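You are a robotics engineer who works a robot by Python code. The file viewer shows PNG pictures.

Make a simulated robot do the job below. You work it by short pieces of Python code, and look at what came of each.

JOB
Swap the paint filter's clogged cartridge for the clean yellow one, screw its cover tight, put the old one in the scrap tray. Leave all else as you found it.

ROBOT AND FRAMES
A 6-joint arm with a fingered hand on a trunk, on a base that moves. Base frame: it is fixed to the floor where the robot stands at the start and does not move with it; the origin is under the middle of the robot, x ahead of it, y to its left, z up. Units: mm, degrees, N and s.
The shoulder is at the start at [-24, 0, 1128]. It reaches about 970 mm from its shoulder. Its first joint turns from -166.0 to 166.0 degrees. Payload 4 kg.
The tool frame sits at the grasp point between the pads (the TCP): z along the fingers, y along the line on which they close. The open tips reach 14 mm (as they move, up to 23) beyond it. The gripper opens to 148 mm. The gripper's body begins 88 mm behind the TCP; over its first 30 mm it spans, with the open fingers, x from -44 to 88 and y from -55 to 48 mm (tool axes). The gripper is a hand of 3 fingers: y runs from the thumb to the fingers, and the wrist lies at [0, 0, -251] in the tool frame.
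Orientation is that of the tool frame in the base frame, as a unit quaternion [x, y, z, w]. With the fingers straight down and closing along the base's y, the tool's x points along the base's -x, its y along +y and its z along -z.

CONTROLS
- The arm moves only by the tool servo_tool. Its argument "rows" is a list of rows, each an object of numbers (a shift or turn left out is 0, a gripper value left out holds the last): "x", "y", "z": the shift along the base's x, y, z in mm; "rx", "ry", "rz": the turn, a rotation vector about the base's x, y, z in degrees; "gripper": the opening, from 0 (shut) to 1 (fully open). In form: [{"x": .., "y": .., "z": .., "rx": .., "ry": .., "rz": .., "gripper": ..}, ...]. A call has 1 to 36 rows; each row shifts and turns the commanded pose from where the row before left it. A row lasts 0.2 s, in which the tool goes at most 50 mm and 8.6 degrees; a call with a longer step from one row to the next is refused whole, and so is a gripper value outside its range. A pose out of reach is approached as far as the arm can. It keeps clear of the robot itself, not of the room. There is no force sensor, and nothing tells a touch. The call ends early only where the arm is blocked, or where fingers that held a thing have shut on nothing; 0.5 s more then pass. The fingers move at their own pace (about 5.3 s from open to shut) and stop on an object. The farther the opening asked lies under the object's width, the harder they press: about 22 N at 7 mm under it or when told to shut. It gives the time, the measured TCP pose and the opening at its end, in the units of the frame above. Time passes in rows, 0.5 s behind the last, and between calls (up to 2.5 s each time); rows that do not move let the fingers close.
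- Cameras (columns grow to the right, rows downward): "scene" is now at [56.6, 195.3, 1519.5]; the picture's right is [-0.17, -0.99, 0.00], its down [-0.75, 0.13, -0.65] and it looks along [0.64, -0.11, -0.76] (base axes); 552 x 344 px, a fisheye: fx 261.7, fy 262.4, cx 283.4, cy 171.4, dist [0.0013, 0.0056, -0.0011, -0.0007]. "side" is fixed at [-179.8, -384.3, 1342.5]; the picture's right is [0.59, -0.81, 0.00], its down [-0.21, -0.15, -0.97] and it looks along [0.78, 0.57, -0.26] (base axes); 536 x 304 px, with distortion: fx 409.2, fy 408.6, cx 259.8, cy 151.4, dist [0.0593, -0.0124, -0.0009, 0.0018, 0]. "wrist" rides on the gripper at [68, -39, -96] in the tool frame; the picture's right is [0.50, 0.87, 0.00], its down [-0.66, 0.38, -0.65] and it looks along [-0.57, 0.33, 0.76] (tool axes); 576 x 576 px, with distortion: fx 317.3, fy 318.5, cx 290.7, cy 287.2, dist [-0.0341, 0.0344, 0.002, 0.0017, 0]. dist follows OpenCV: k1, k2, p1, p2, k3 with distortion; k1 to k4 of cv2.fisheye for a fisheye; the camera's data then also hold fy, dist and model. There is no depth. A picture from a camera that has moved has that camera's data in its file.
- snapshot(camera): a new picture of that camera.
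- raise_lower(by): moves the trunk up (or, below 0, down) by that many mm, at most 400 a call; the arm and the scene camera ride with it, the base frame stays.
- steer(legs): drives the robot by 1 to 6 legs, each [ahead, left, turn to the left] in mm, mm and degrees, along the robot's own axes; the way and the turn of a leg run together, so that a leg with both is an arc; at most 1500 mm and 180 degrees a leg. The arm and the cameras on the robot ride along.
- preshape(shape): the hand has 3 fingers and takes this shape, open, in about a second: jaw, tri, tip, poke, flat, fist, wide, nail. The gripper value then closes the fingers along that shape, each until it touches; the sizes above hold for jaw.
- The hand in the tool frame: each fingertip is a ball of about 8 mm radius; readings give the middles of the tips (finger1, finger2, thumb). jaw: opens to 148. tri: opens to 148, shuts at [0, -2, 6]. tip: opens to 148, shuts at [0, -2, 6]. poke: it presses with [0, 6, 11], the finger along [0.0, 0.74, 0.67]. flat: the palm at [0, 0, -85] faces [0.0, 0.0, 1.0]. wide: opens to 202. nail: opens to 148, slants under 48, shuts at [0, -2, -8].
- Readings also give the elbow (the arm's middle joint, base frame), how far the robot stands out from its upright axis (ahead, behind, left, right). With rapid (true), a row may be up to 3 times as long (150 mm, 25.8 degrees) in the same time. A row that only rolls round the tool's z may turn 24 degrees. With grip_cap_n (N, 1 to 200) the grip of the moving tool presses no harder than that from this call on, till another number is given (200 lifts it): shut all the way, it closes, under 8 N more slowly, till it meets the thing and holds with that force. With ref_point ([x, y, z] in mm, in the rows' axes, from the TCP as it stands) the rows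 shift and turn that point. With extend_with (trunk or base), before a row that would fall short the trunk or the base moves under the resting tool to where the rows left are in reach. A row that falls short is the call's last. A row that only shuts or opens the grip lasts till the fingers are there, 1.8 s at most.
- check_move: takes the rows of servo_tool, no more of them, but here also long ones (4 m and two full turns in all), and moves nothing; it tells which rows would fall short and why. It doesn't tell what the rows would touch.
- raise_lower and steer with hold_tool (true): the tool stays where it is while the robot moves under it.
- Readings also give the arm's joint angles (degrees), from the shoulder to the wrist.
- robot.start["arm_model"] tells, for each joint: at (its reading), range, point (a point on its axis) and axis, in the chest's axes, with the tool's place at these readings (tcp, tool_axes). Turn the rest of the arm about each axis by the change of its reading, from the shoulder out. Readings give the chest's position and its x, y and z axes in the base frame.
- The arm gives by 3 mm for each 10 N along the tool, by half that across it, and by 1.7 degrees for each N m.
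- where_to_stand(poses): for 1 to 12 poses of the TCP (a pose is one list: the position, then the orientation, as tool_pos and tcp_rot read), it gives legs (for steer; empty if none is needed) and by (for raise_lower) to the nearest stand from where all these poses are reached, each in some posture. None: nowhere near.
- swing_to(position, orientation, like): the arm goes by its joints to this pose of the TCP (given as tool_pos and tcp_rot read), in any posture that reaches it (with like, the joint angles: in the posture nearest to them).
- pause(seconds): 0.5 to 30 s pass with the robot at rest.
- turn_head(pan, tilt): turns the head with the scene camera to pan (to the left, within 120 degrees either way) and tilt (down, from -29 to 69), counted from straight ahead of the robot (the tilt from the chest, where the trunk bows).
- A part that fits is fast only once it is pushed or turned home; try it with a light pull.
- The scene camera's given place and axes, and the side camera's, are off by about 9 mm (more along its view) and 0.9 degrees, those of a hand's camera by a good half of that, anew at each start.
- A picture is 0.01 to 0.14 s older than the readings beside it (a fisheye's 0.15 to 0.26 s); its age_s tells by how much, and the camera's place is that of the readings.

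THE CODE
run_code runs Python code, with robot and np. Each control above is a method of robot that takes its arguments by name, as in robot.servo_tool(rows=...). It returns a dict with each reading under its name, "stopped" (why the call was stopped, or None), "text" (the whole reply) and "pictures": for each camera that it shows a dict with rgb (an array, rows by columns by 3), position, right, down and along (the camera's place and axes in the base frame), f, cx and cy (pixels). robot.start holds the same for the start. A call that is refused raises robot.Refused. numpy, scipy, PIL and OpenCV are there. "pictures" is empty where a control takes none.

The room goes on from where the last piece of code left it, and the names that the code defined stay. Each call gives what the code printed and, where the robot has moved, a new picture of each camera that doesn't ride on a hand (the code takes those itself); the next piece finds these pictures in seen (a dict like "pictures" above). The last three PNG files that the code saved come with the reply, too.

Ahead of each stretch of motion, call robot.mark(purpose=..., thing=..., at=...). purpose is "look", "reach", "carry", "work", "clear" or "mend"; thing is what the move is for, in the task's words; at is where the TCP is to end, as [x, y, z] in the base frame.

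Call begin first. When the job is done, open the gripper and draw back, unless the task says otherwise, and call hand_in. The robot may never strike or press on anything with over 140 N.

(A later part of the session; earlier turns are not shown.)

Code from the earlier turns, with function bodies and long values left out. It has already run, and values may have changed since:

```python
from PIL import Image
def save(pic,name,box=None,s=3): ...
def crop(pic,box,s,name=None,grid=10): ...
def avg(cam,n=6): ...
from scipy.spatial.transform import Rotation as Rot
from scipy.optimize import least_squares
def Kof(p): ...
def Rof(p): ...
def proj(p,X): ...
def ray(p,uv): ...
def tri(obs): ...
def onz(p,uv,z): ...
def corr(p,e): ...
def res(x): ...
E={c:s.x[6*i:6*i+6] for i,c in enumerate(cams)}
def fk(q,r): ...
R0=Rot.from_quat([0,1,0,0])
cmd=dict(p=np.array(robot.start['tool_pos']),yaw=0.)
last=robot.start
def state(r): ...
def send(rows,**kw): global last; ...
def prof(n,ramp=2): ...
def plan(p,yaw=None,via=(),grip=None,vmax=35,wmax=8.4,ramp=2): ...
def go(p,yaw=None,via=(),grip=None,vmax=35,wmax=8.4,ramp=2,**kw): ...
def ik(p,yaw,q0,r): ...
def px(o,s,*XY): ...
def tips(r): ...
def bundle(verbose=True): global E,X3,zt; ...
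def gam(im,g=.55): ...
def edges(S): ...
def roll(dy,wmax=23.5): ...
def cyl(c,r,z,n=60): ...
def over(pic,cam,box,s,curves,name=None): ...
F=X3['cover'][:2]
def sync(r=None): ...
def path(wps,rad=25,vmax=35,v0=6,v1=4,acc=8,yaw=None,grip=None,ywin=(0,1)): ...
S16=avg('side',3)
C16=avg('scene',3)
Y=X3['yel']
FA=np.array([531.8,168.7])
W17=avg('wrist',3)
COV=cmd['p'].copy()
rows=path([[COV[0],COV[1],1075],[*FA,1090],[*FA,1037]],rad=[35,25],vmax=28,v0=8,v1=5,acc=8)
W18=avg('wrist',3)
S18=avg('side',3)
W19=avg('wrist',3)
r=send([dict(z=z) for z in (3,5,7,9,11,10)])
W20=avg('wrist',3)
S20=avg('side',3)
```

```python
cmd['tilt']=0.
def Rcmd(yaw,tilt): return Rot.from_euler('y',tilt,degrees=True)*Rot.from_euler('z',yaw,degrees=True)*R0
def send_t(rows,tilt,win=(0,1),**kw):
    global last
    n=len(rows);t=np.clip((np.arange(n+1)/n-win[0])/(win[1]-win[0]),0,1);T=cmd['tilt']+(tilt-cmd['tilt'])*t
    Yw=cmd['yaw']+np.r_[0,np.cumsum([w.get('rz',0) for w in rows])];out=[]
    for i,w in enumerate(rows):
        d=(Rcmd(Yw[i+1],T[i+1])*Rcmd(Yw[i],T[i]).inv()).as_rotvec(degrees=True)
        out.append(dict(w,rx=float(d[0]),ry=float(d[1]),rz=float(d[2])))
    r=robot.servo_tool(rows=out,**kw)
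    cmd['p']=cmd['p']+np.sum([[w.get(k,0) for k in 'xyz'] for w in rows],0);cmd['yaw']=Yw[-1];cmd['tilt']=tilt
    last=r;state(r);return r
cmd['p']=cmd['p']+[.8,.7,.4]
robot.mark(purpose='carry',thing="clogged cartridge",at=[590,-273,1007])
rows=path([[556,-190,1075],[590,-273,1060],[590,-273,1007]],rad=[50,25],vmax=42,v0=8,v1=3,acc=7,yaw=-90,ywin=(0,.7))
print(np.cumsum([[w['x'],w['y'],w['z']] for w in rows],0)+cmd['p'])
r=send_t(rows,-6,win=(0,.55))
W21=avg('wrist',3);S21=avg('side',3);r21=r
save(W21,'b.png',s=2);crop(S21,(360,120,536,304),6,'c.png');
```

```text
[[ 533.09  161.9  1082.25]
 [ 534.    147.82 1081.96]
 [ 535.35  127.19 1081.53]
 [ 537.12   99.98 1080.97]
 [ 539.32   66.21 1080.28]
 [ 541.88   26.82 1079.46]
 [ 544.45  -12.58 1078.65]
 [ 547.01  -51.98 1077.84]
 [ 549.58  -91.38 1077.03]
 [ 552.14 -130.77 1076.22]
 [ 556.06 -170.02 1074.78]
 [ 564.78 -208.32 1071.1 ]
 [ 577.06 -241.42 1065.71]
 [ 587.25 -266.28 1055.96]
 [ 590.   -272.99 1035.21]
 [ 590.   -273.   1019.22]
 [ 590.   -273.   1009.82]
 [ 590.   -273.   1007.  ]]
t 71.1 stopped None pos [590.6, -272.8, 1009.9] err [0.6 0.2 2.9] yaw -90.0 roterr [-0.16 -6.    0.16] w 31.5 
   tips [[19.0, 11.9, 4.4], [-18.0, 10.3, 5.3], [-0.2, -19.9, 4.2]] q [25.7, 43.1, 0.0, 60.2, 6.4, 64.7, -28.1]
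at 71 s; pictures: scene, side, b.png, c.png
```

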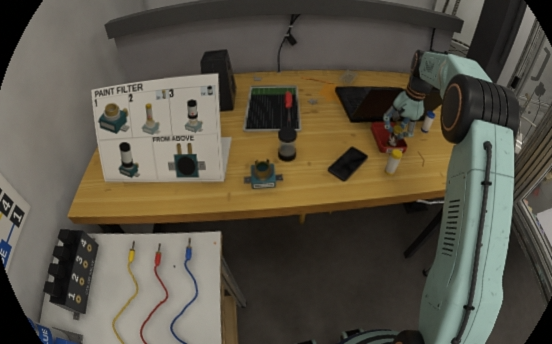

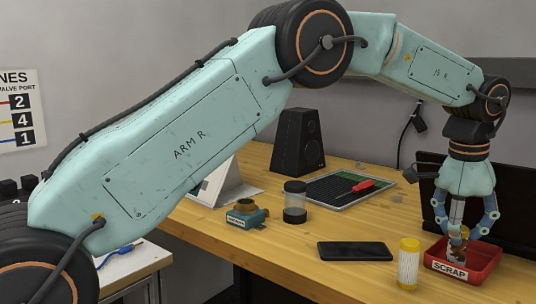

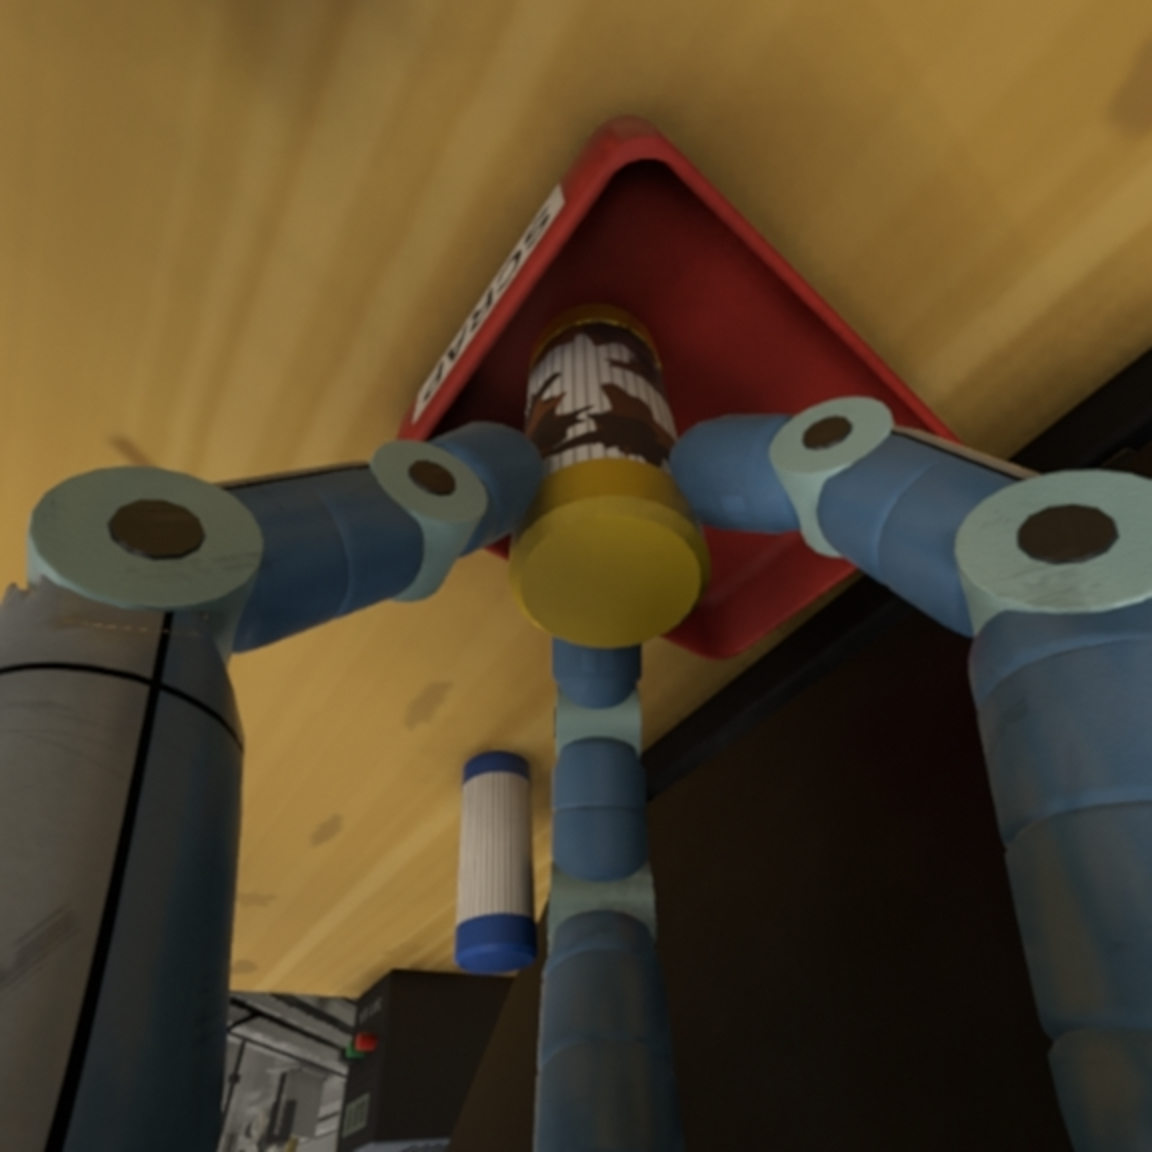

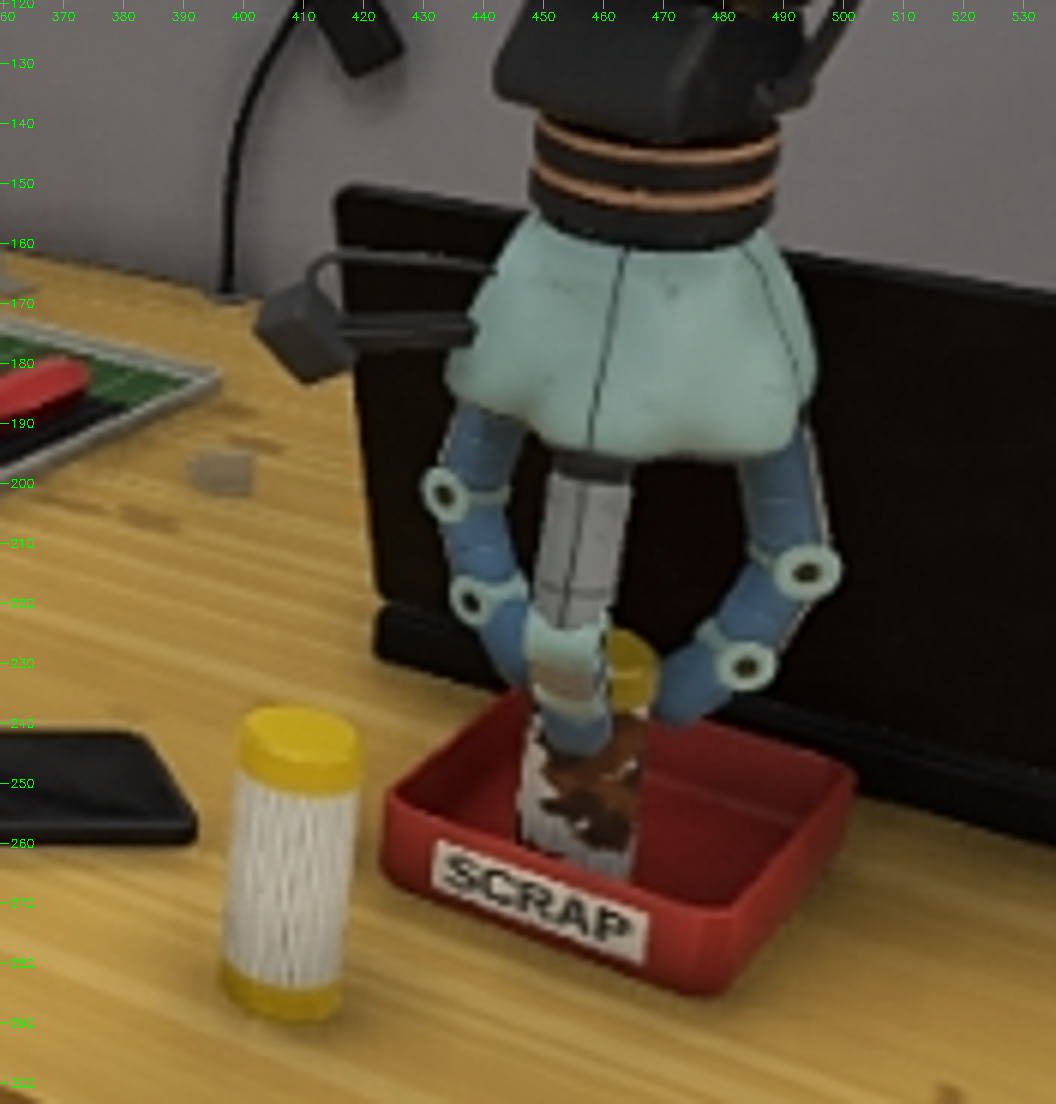

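```python
robot.mark(purpose='clear',thing="clogged cartridge",at=[590,-273,1045])
r=send([dict(x=1,z=1.5,gripper=56/148),dict(x=2,z=1.0),dict(x=1.5),dict(),dict()])
W22=avg('wrist',3);S22=avg('side',3);r22=r
save(W22,'b.png',s=2);crop(S22,(360,120,536,304),6,'c.png');
```

```text
t 72.1 stopped None pos [595.1, -272.2, 1009.4] err [ 0.6  0.8 -0.1] yaw -90.0 roterr [-0.08 -5.92  0.16] w 57.2 
   tips [[30.8, 18.3, 4.7], [-30.4, 18.3, 6.6], [-0.1, -36.3, 5.9]] q [25.5, 43.9, 0.0, 58.5, 6.3, 65.7, -27.8]
at 72 s; pictures: scene, side, b.png, c.png
```

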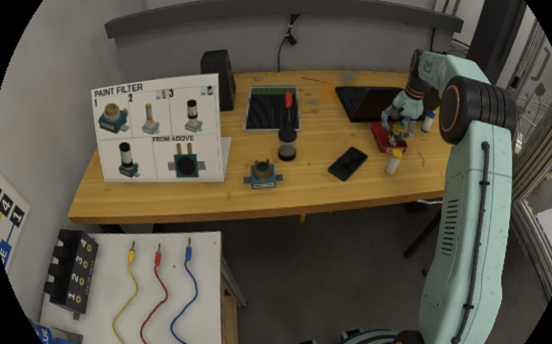

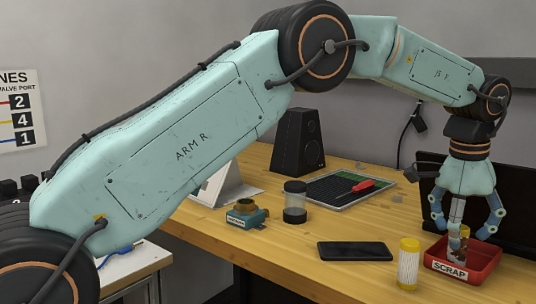

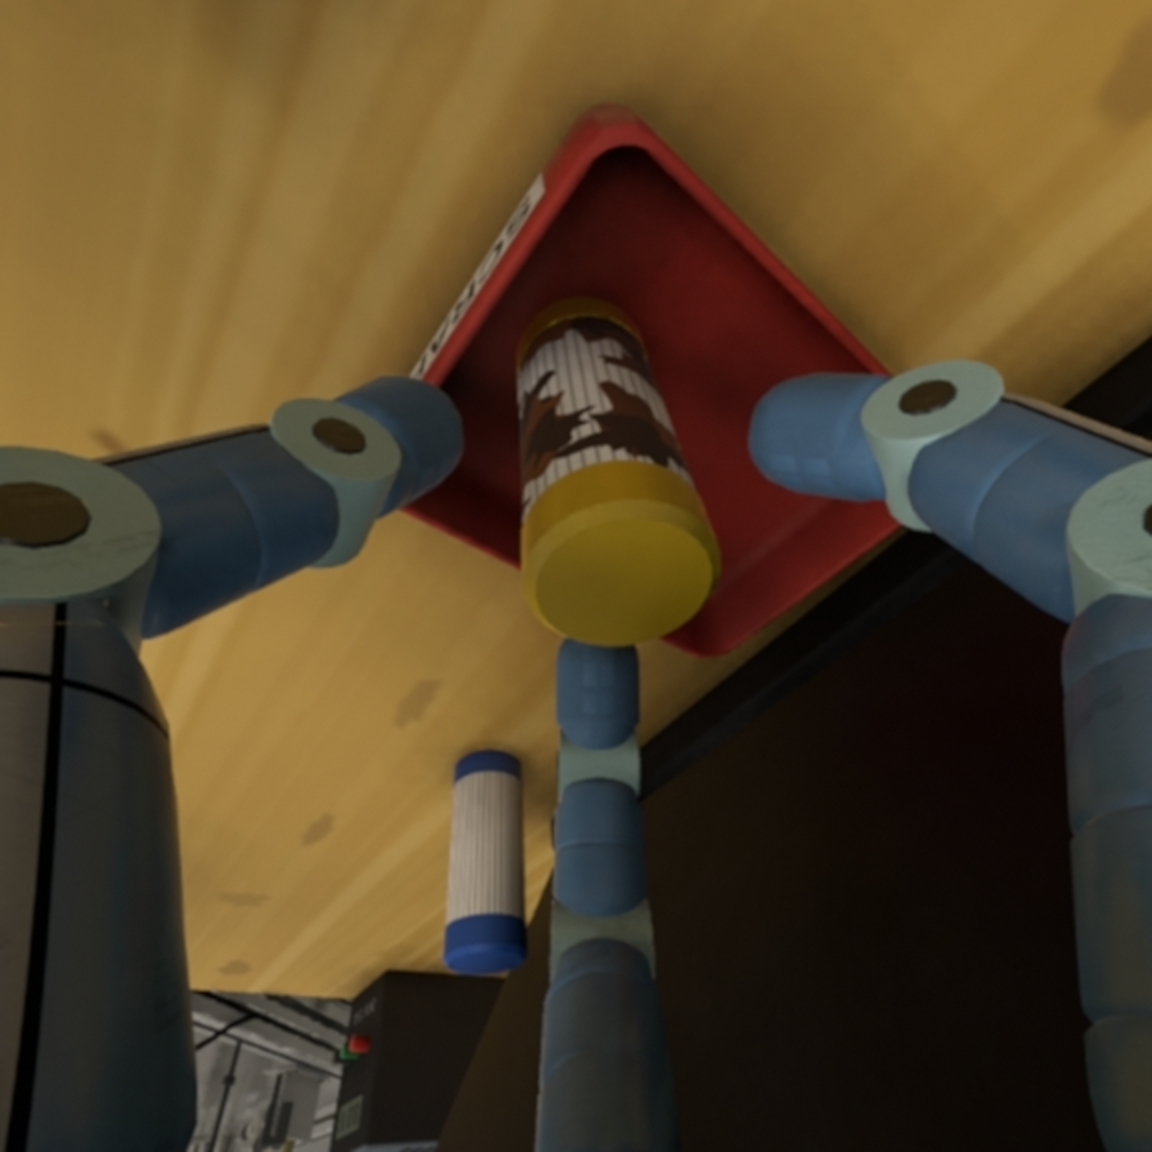

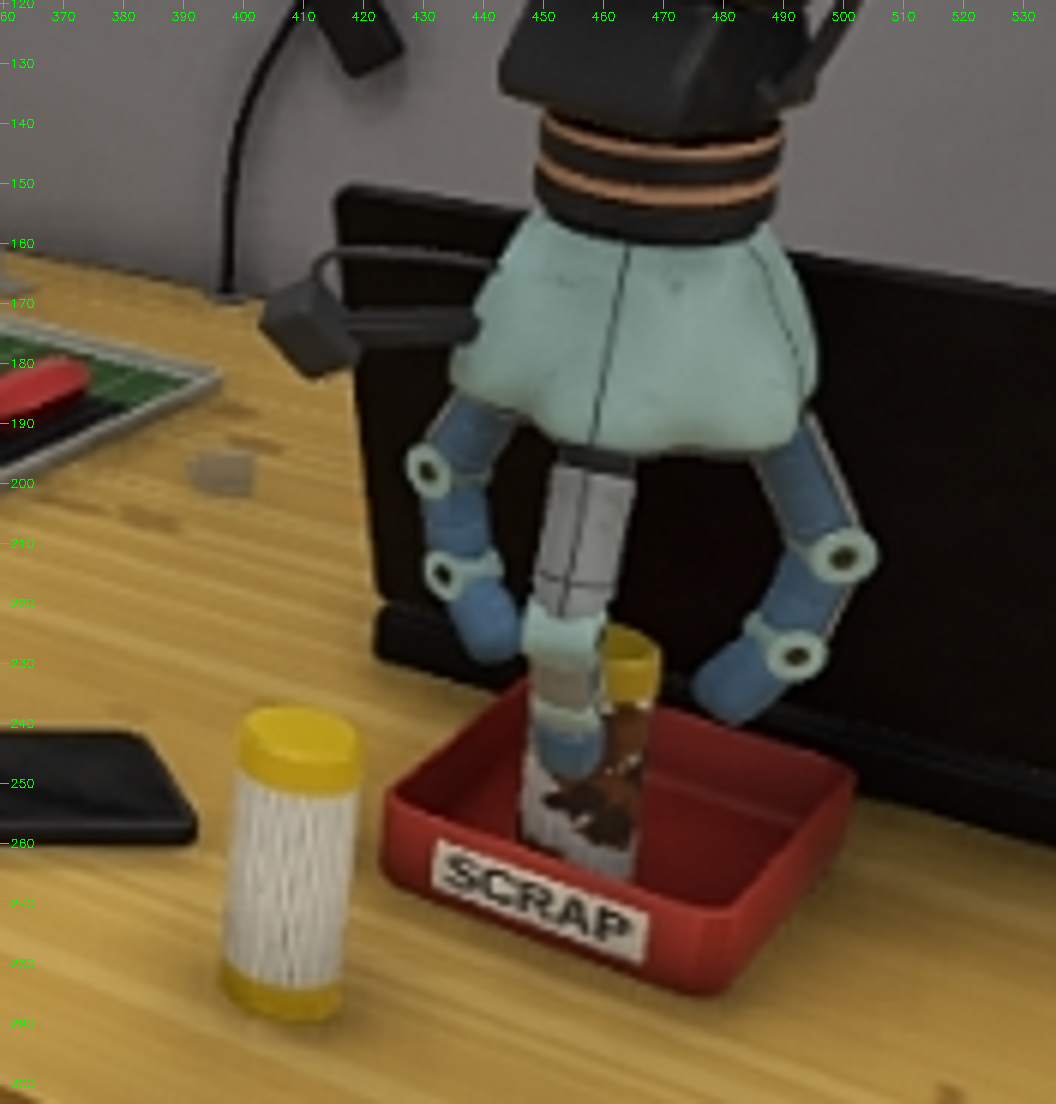

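```python
cmd['p']=cmd['p']+[.4,.4,0]
robot.mark(purpose='reach',thing="clean yellow cartridge",at=[491.5,-214,1005])
rows=path([[595,-272.5,1046],[491.5,-214,1058],[491.5,-214,1005]],rad=[14,25],vmax=26,v0=8,v1=5,acc=7,yaw=-125,ywin=(.3,.85))
print(np.cumsum([[w['x'],w['y'],w['z']] for w in rows],0)+cmd['p'])
r=send_t(rows,0,win=(.3,.75))
W23=avg('wrist',3);S23=avg('side',3);r23=r
save(W23,'b.png',s=2);crop(S23,(340,120,536,304),6,'c.png');
```

```text
[[ 594.92 -272.58 1016.85]
 [ 594.96 -272.54 1030.62]
 [ 586.7  -267.81 1046.53]
 [ 566.08 -256.16 1049.35]
 [ 545.4  -244.47 1051.75]
 [ 524.72 -232.78 1054.15]
 [ 504.04 -221.09 1055.1 ]
 [ 491.75 -214.14 1038.05]
 [ 491.5  -214.   1020.61]
 [ 491.5  -214.   1009.59]
 [ 491.5  -214.   1005.  ]]
t 74.6 stopped None pos [492.5, -215.9, 1002.8] err [ 1.  -1.9 -2.2] yaw -125.0 roterr [-0.26  0.25  0.18] w 57.5 
   tips [[31.2, 17.2, 5.3], [-30.4, 18.3, 6.6], [-0.1, -36.3, 5.9]] q [23.3, 28.7, 0.0, 87.5, 3.2, 57.1, 9.9]
at 75 s; pictures: scene, side, b.png, c.png
```

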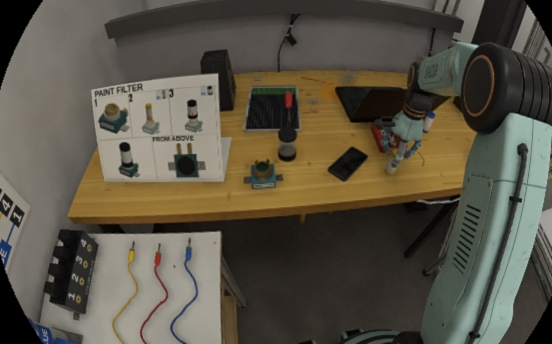

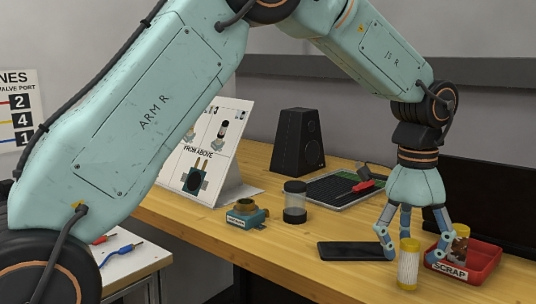

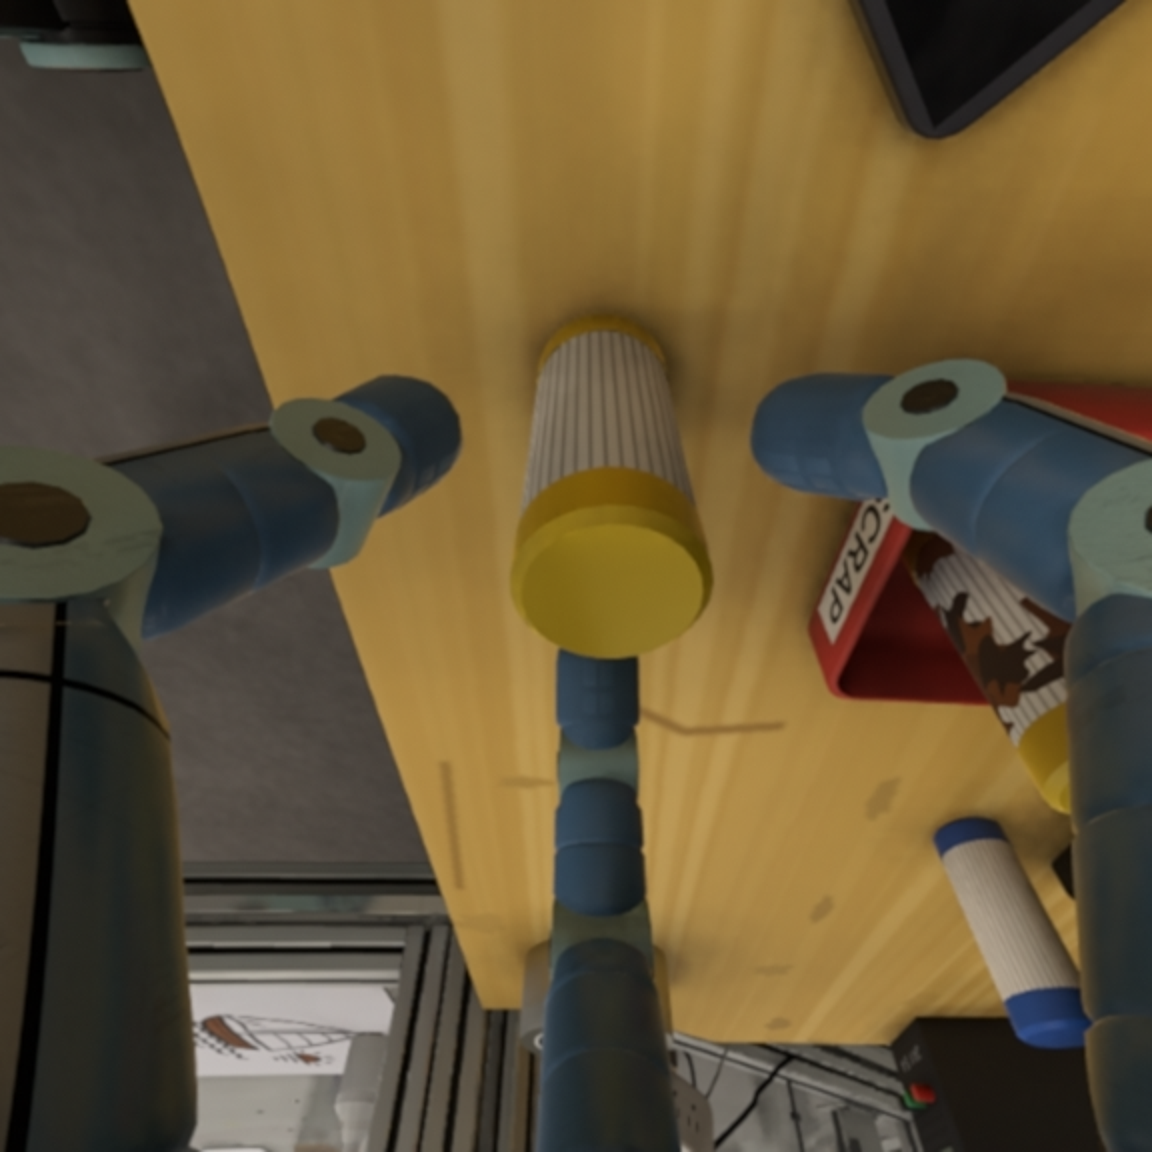

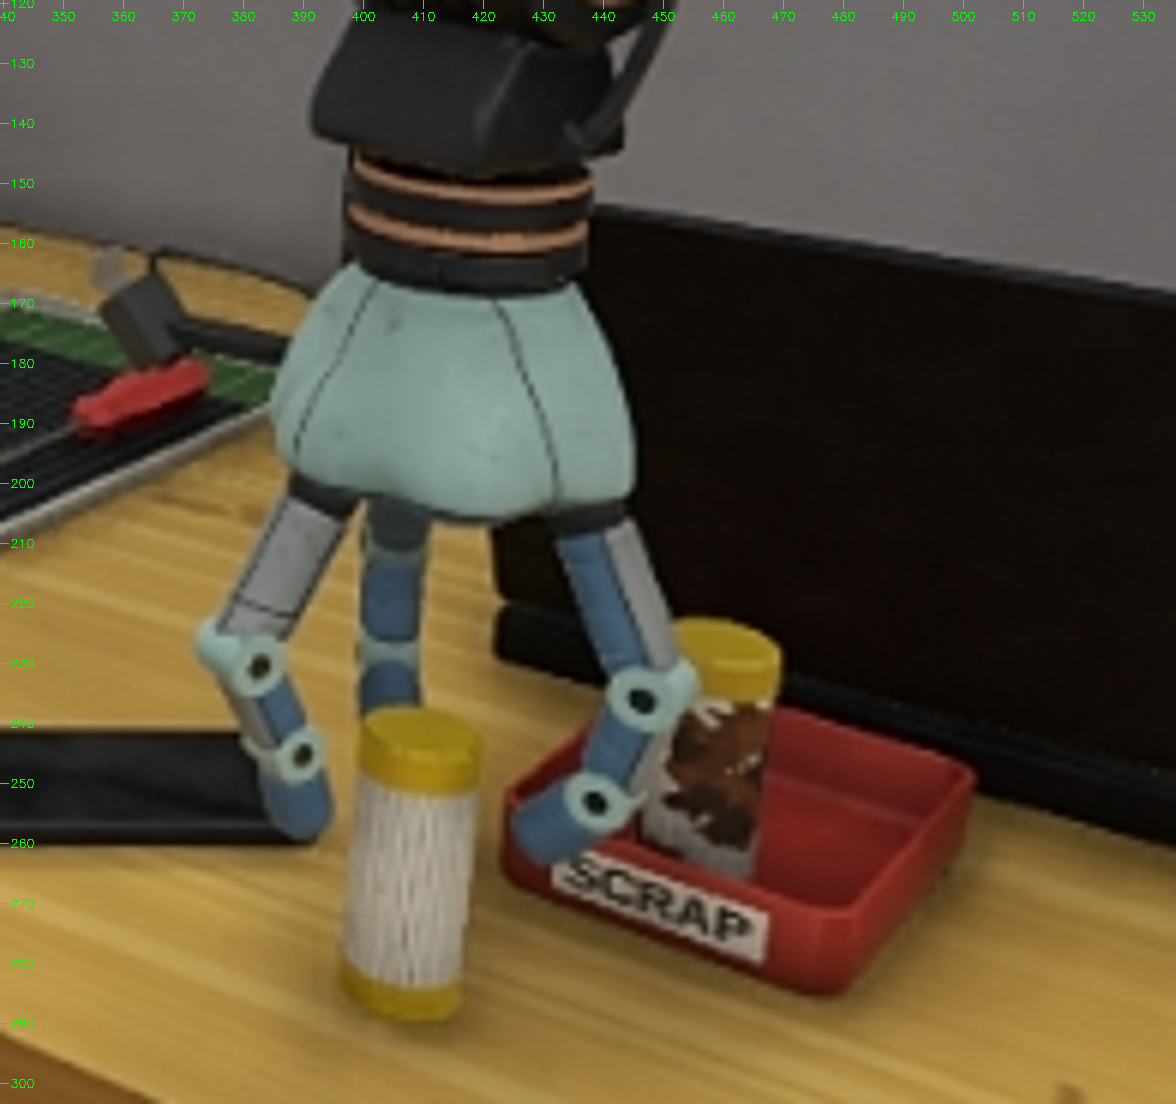

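```python
r=send([dict(x=.9,y=-.5,z=1,gripper=23/148),dict(gripper=23/148),dict(),dict(),dict()])
W24=avg('wrist',3);r24=r
print(fk(r['joint angles'],r)[0],fk(r23['joint angles'],r23)[0])
save(W24,'a.png',s=2)
```

```text
t 76.1 stopped None pos [491.4, -214.9, 1005.1] err [-1.  -0.4 -0.9] yaw -125.0 roterr [-0.31  0.1   0.28] w 29.9 
   tips [[19.3, 11.5, 5.2], [-18.1, 10.7, 6.0], [-0.4, -19.9, 4.2]] q [23.4, 28.6, 0.0, 87.2, 3.2, 57.4, 9.8]
[ 492.96 -215.96 1005.98] [ 492.26 -214.89 1003.26]
at 76 s; pictures: scene, side, a.png
```

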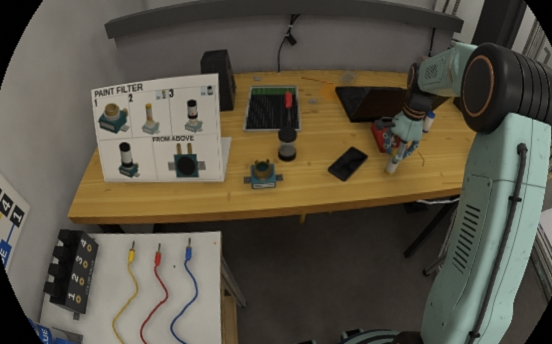

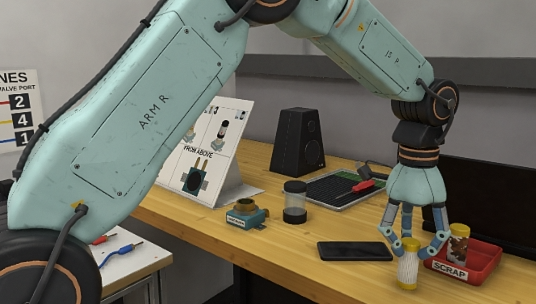

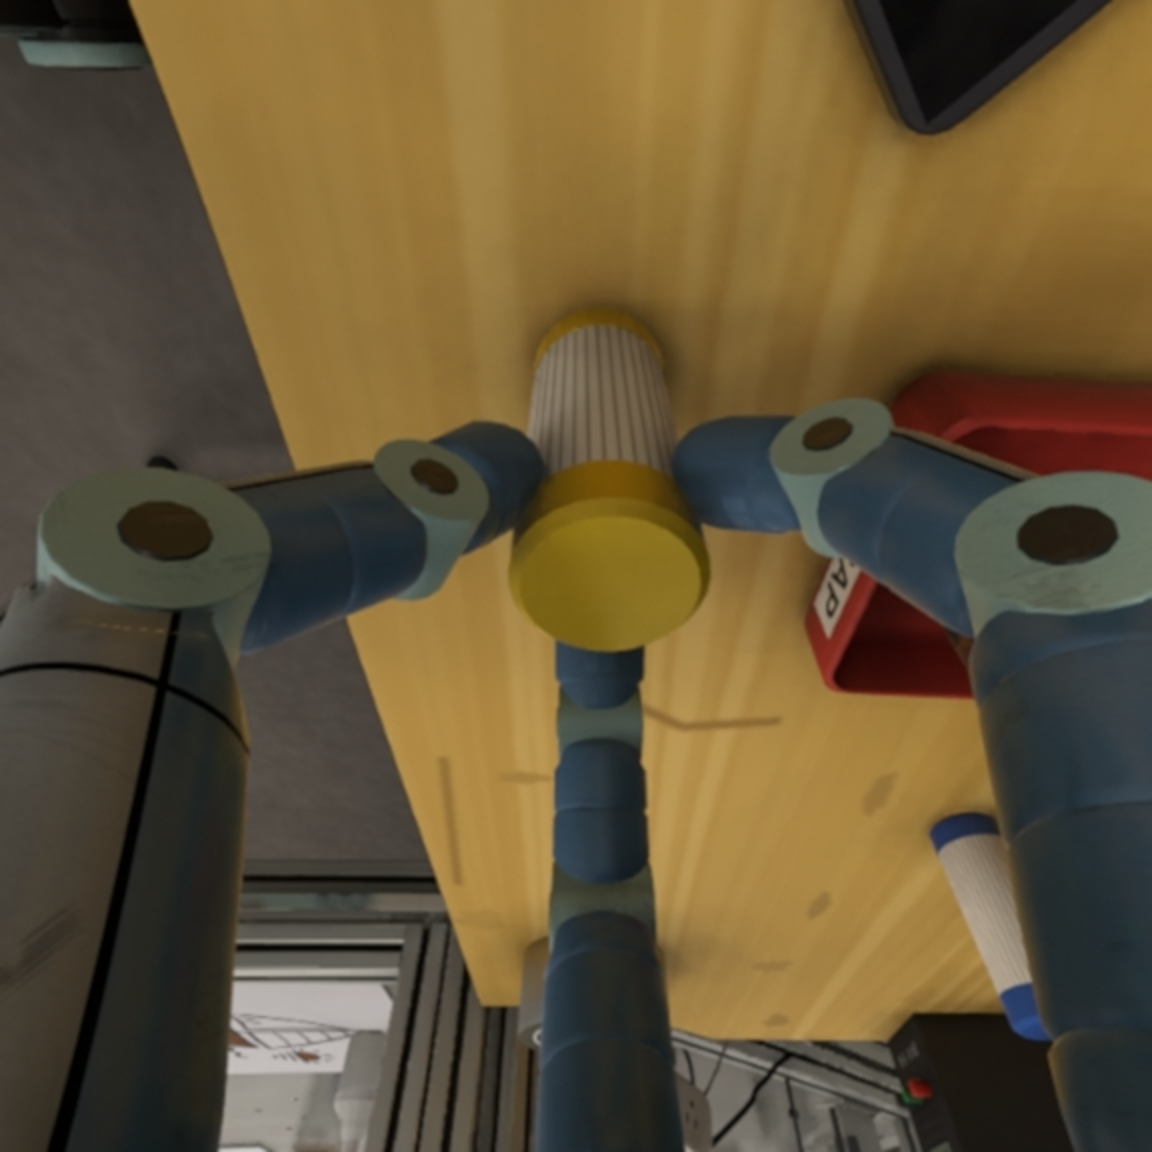

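```python
cmd['p']=cmd['p']+[.3,-1,-1]
robot.mark(purpose='carry',thing="clean yellow cartridge",at=[*FA,1037])
p=cmd['p'].copy()
rows=path([p+[0,0,50],[*FA,1092],[*FA,1066]],rad=[35,22],vmax=42,v0=8,v1=4,acc=8,yaw=-200,ywin=(.1,.85))
r=send(rows)
W25=avg('wrist',4);S25=avg('side',4);C25=avg('scene',4);r25=r
print(fk(r['joint angles'],r)[0])
Image.fromarray(gam(crop(W25,(235,95,365,225),8),.8)).save('a.png');crop(S25,(220,155,275,225),14,'b.png');crop(C25,(240,135,290,195),14,'c.png');
```

```text
t 79.6 stopped None pos [532.0, 168.8, 1066.9] err [0.2 0.1 0.9] yaw -200.0 roterr [-0.25 -0.07 -0.15] w 30.2 
   tips [[19.3, 11.5, 5.2], [-18.1, 10.7, 6.0], [-0.4, -19.9, 4.2]] q [-17.9, 27.8, 0.0, 77.3, -2.6, 67.8, 128.9]
[ 531.23  168.74 1067.43]
at 80 s; pictures: scene, side, a.png, b.png, c.png
```

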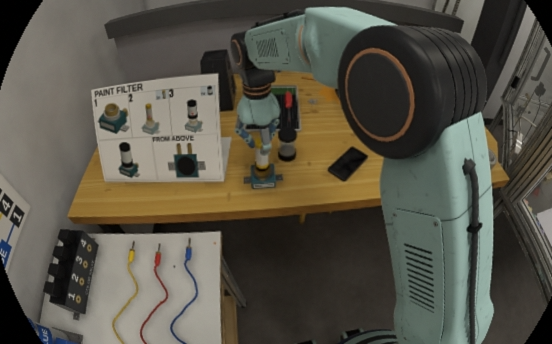

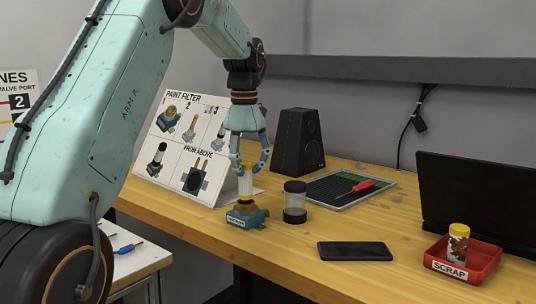

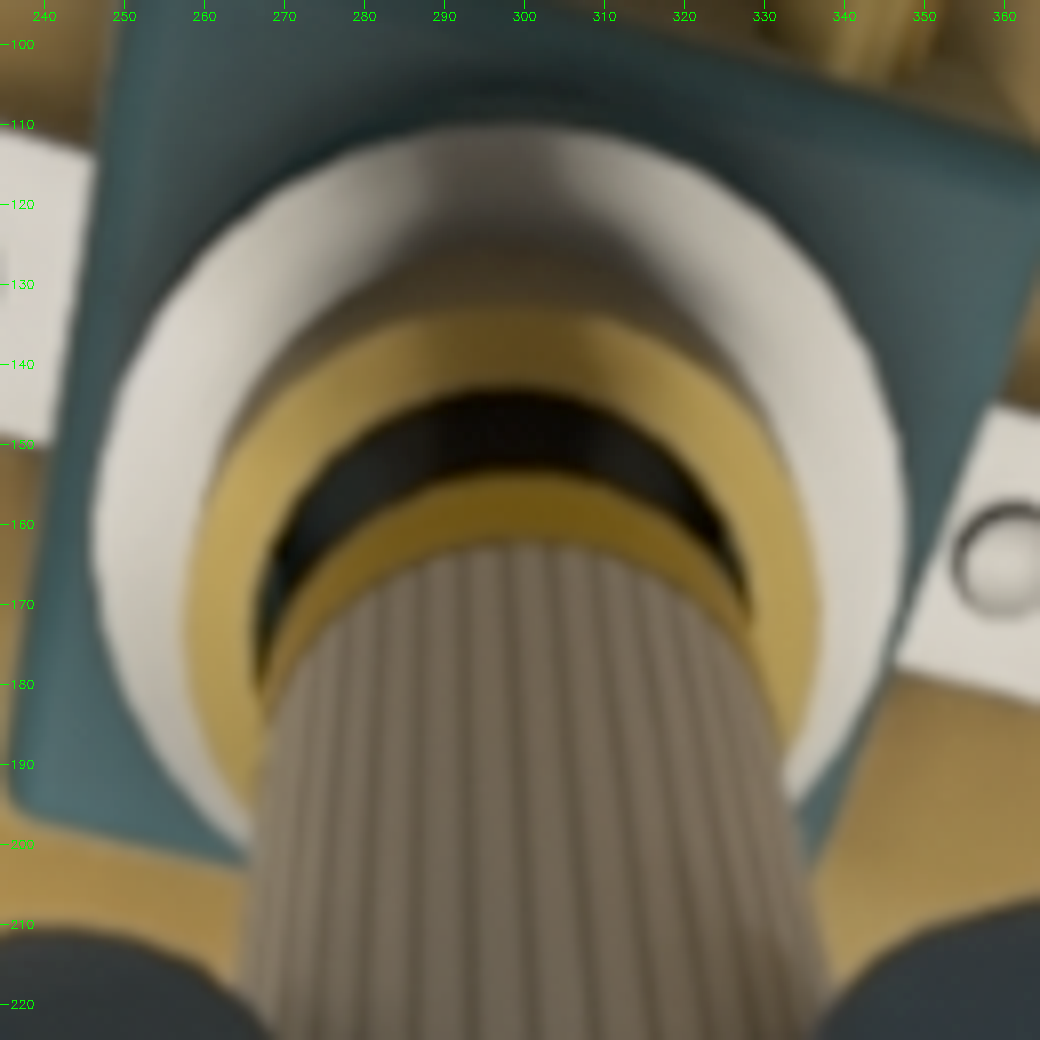

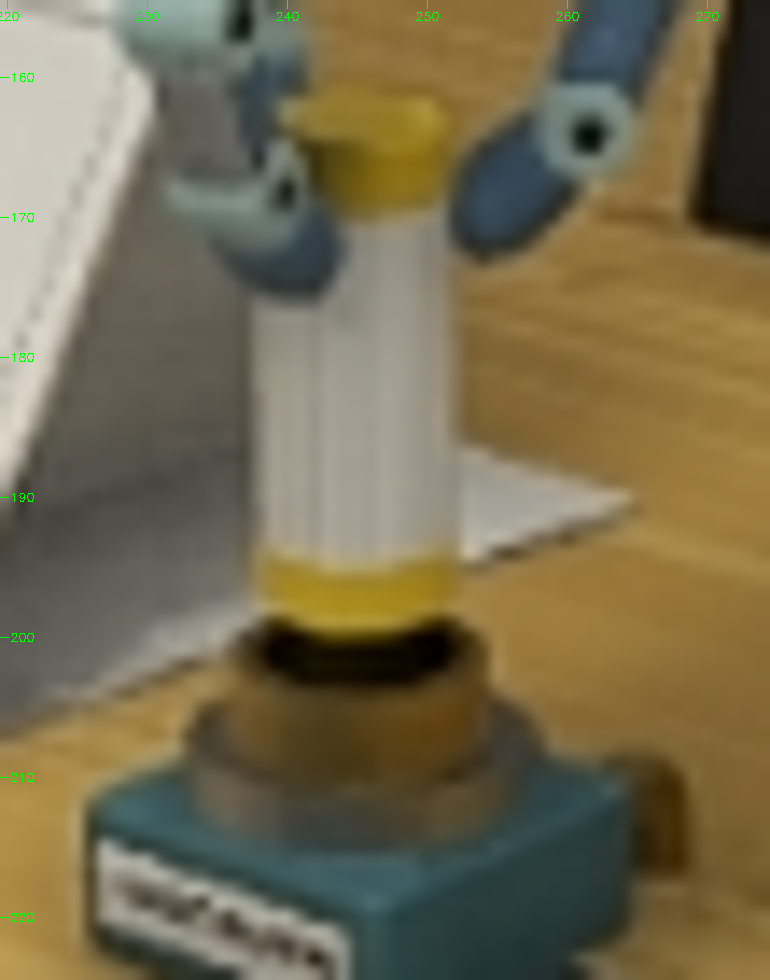

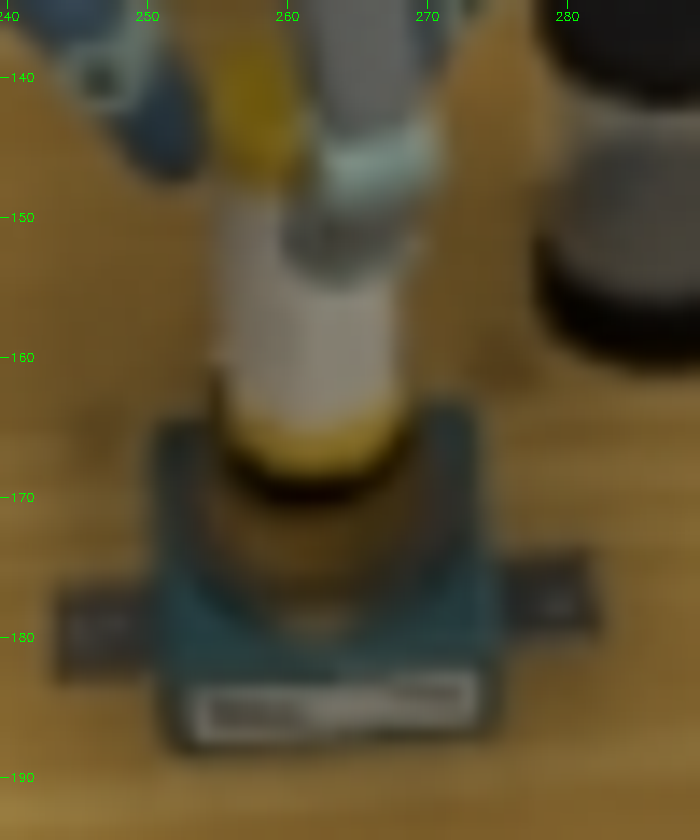

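```python
def fitc(pic,uv,z,r=None,cam='wrist'):
    X=onz(corr(pic,E[cam]),uv,z)[:,:2]
    s=least_squares(lambda v:np.linalg.norm(X-v[:2],axis=1)-(r or v[2]),[*cmd['p'][:2],r or 20]);return s.x,np.abs(s.fun).max().round(2)
si=px((235,95),8,(253,640),(262,565),(300,488),(360,432),(430,398),(500,387),(570,393),(640,424),(700,480),(738,550),(752,610))
so=px((235,95),8,(184,620),(195,715),(230,790),(205,510),(250,425),(340,348),(420,316),(500,305),(600,316),(690,358),(770,445),(810,535),(822,620),(810,700))
fl=px((235,95),8,(90,530),(120,390),(200,255),(330,160),(500,121),(660,150),(790,240),(875,370),(908,520),(885,680),(810,800),(200,800),(120,675))
cb=px((235,95),8,(275,640),(300,580),(350,525),(420,485),(480,471),(530,468),(600,480),(660,512),(715,562),(745,615))
print(fitc(W25,si,986),fitc(W25,so,986),fitc(W25,fl,972),fitc(W25,cb,994),fitc(W25,cb,994,16),Rof(W25)[:,0])
```

```text
(array([532.58, 168.31,  16.58]), np.float64(0.08)) (array([532.8 , 168.37,  21.17]), np.float64(0.13)) (array([532.58, 168.07,  28.69]), np.float64(0.56)) (array([530.76, 167.46,  16.16]), np.float64(0.13)) (array([530.95, 167.5 ,  16.  ]), np.float64(0.15)) [ 0.17 -0.99  0.  ]
at 80 s; pictures: none, as the robot has not moved
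```

```python
robot.mark(purpose='work',thing="clean yellow cartridge",at=[533.3,169.5,1037])
r=send([dict(x=1.5,y=.8,z=-2),dict(z=-3),dict(z=-3),dict(z=-3),dict(z=-3)])
W26=avg('wrist',3);r26=r
ok=r['tool_pos'][2]-cmd['p'][2]<3.5
if ok:
    r=send([dict(z=-5),dict(z=-5),dict(z=-4),dict(z=-3),dict(z=-2)])
W27=avg('wrist',3);S27=avg('side',4);r27=r
print(fk(r['joint angles'],r)[0])
Image.fromarray(gam(np.hstack([crop(W,(235,95,375,345),4) for W in (W25,W26,W27)]),.8)).save('a.png')
Image.fromarray(np.hstack([crop(S,(220,155,275,225),12) for S in (S16,S27)])).save('b.png')
```

```text
t 81.0 stopped None pos [532.8, 170.2, 1052.7] err [-0.5  0.7  0.7] yaw -200.0 roterr [-0.25 -0.07 -0.15] w 30.2 
   tips [[19.3, 11.5, 5.2], [-18.1, 10.7, 6.0], [-0.4, -19.9, 4.2]] q [-17.9, 28.8, 0.0, 77.9, -2.6, 66.1, 128.8]
t 82.3 stopped None pos [533.9, 169.9, 1035.1] err [0.6 0.4 2.1] yaw -200.0 roterr [-0.25 -0.07 -0.15] w 30.2 
   tips [[19.3, 11.5, 5.2], [-18.1, 10.7, 6.0], [-0.4, -19.9, 4.2]] q [-17.8, 29.9, 0.0, 79.4, -2.7, 63.7, 128.9]
[ 533.03  169.58 1034.01]
at 82 s; pictures: scene, side, a.png, b.png
```

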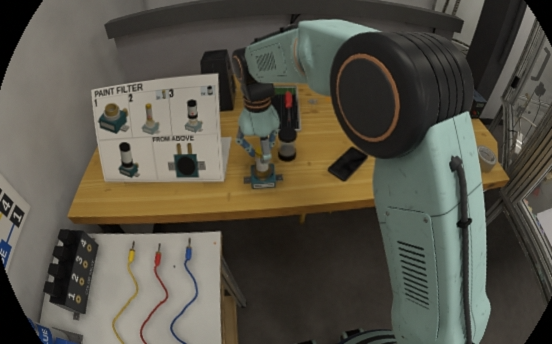

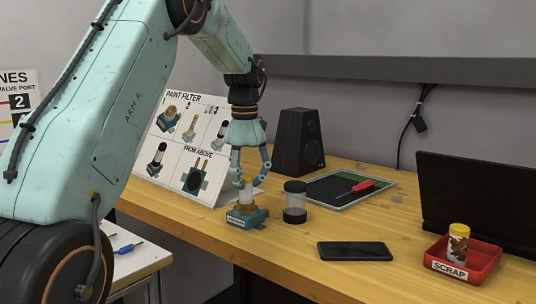

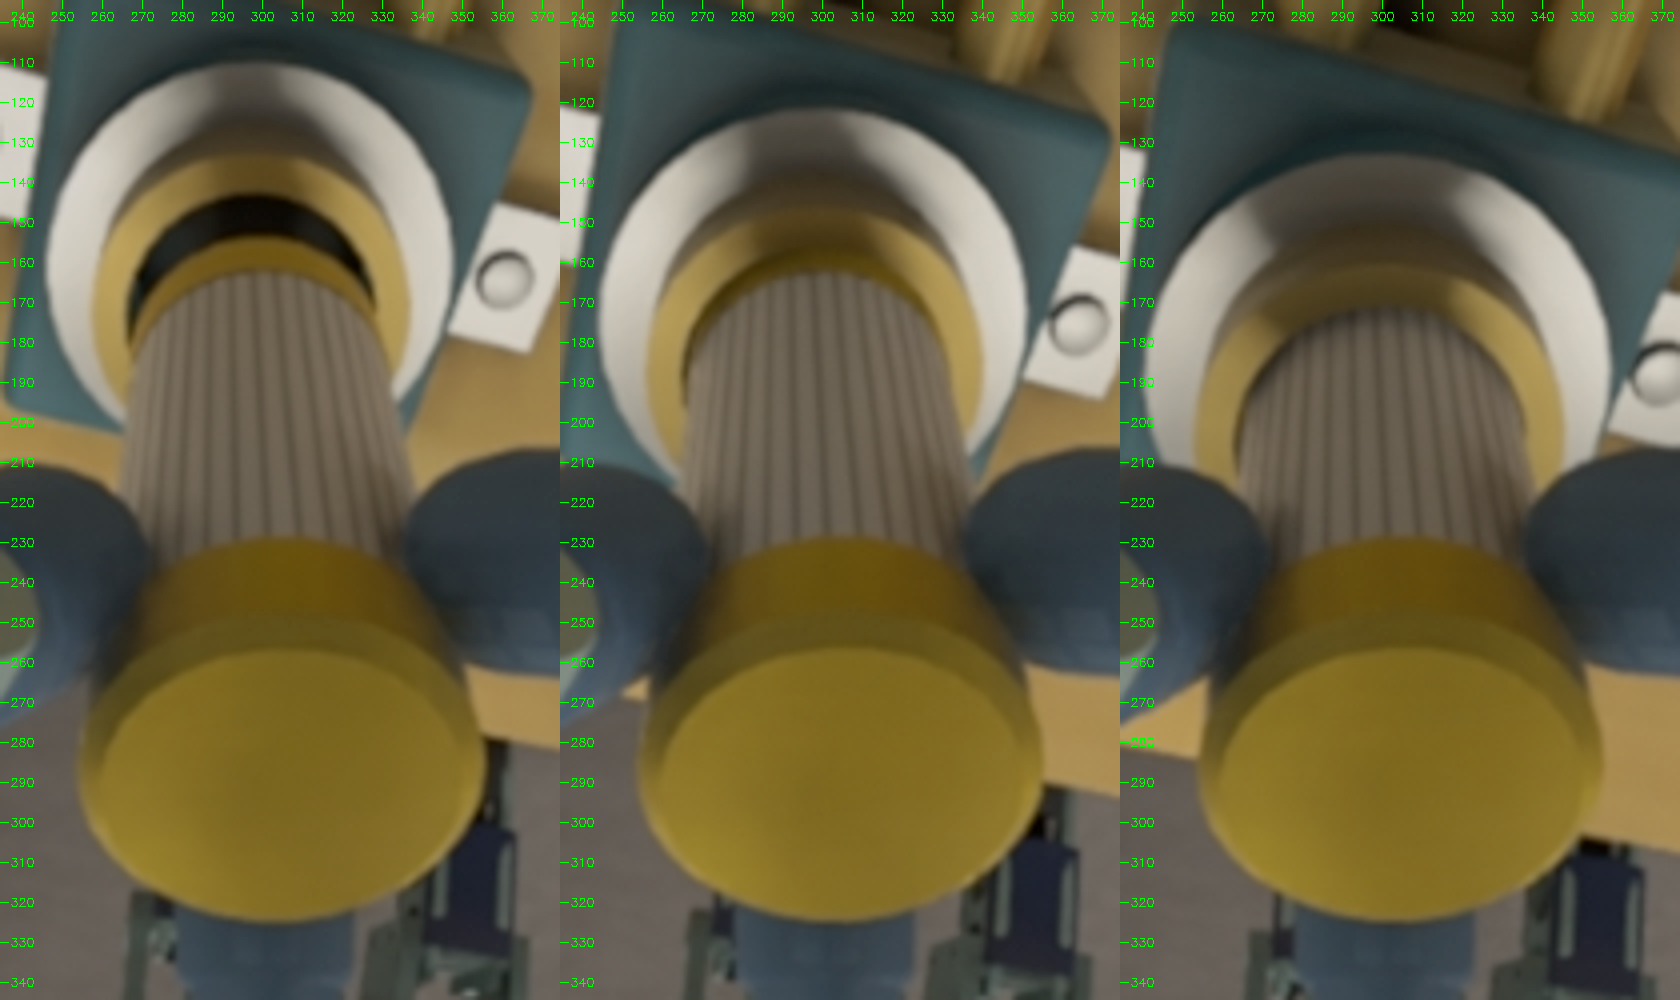

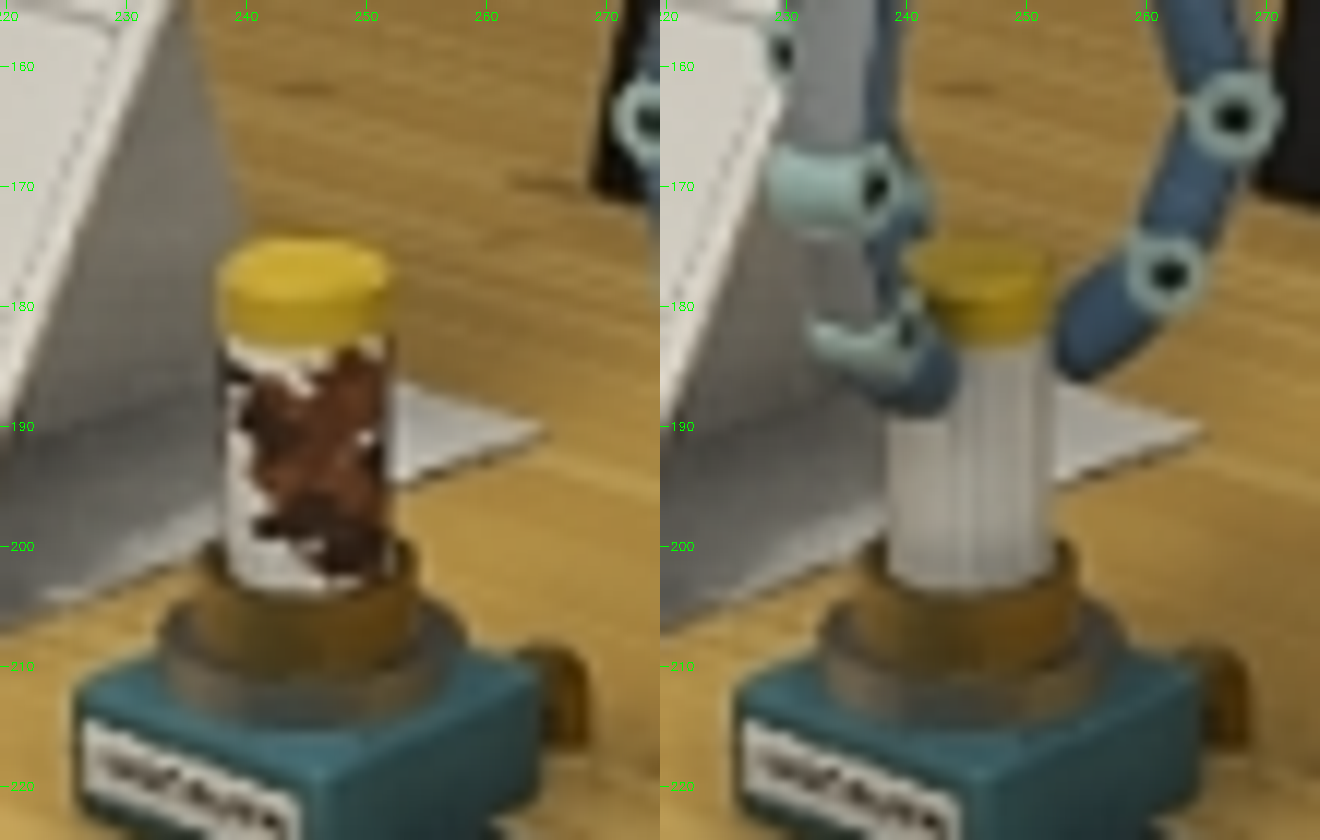

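```python
r=send([dict(z=-2.5),dict(z=-2)])
W28=avg('wrist',3);S28=avg('side',4);r28=r
print(fk(r['joint angles'],r)[0])
Image.fromarray(gam(np.hstack([crop(W,(235,95,385,345),4) for W in (W27,W28)]),.8)).save('a.png')
Image.fromarray(np.hstack([crop(S,(220,155,275,225),10) for S in (S16,S27,S28)])).save('b.png')
```

```text
t 83.0 stopped None pos [534.1, 170.3, 1033.3] err [0.8 0.8 4.8] yaw -200.0 roterr [-0.15 -0.21 -0.04] w 31.0 
   tips [[19.3, 11.5, 5.2], [-18.1, 10.7, 6.0], [-0.4, -19.9, 4.2]] q [-17.8, 29.9, 0.0, 79.5, -2.7, 63.3, 128.9]
[ 533.58  169.77 1033.93]
at 83 s; pictures: scene, side, a.png, b.png
```

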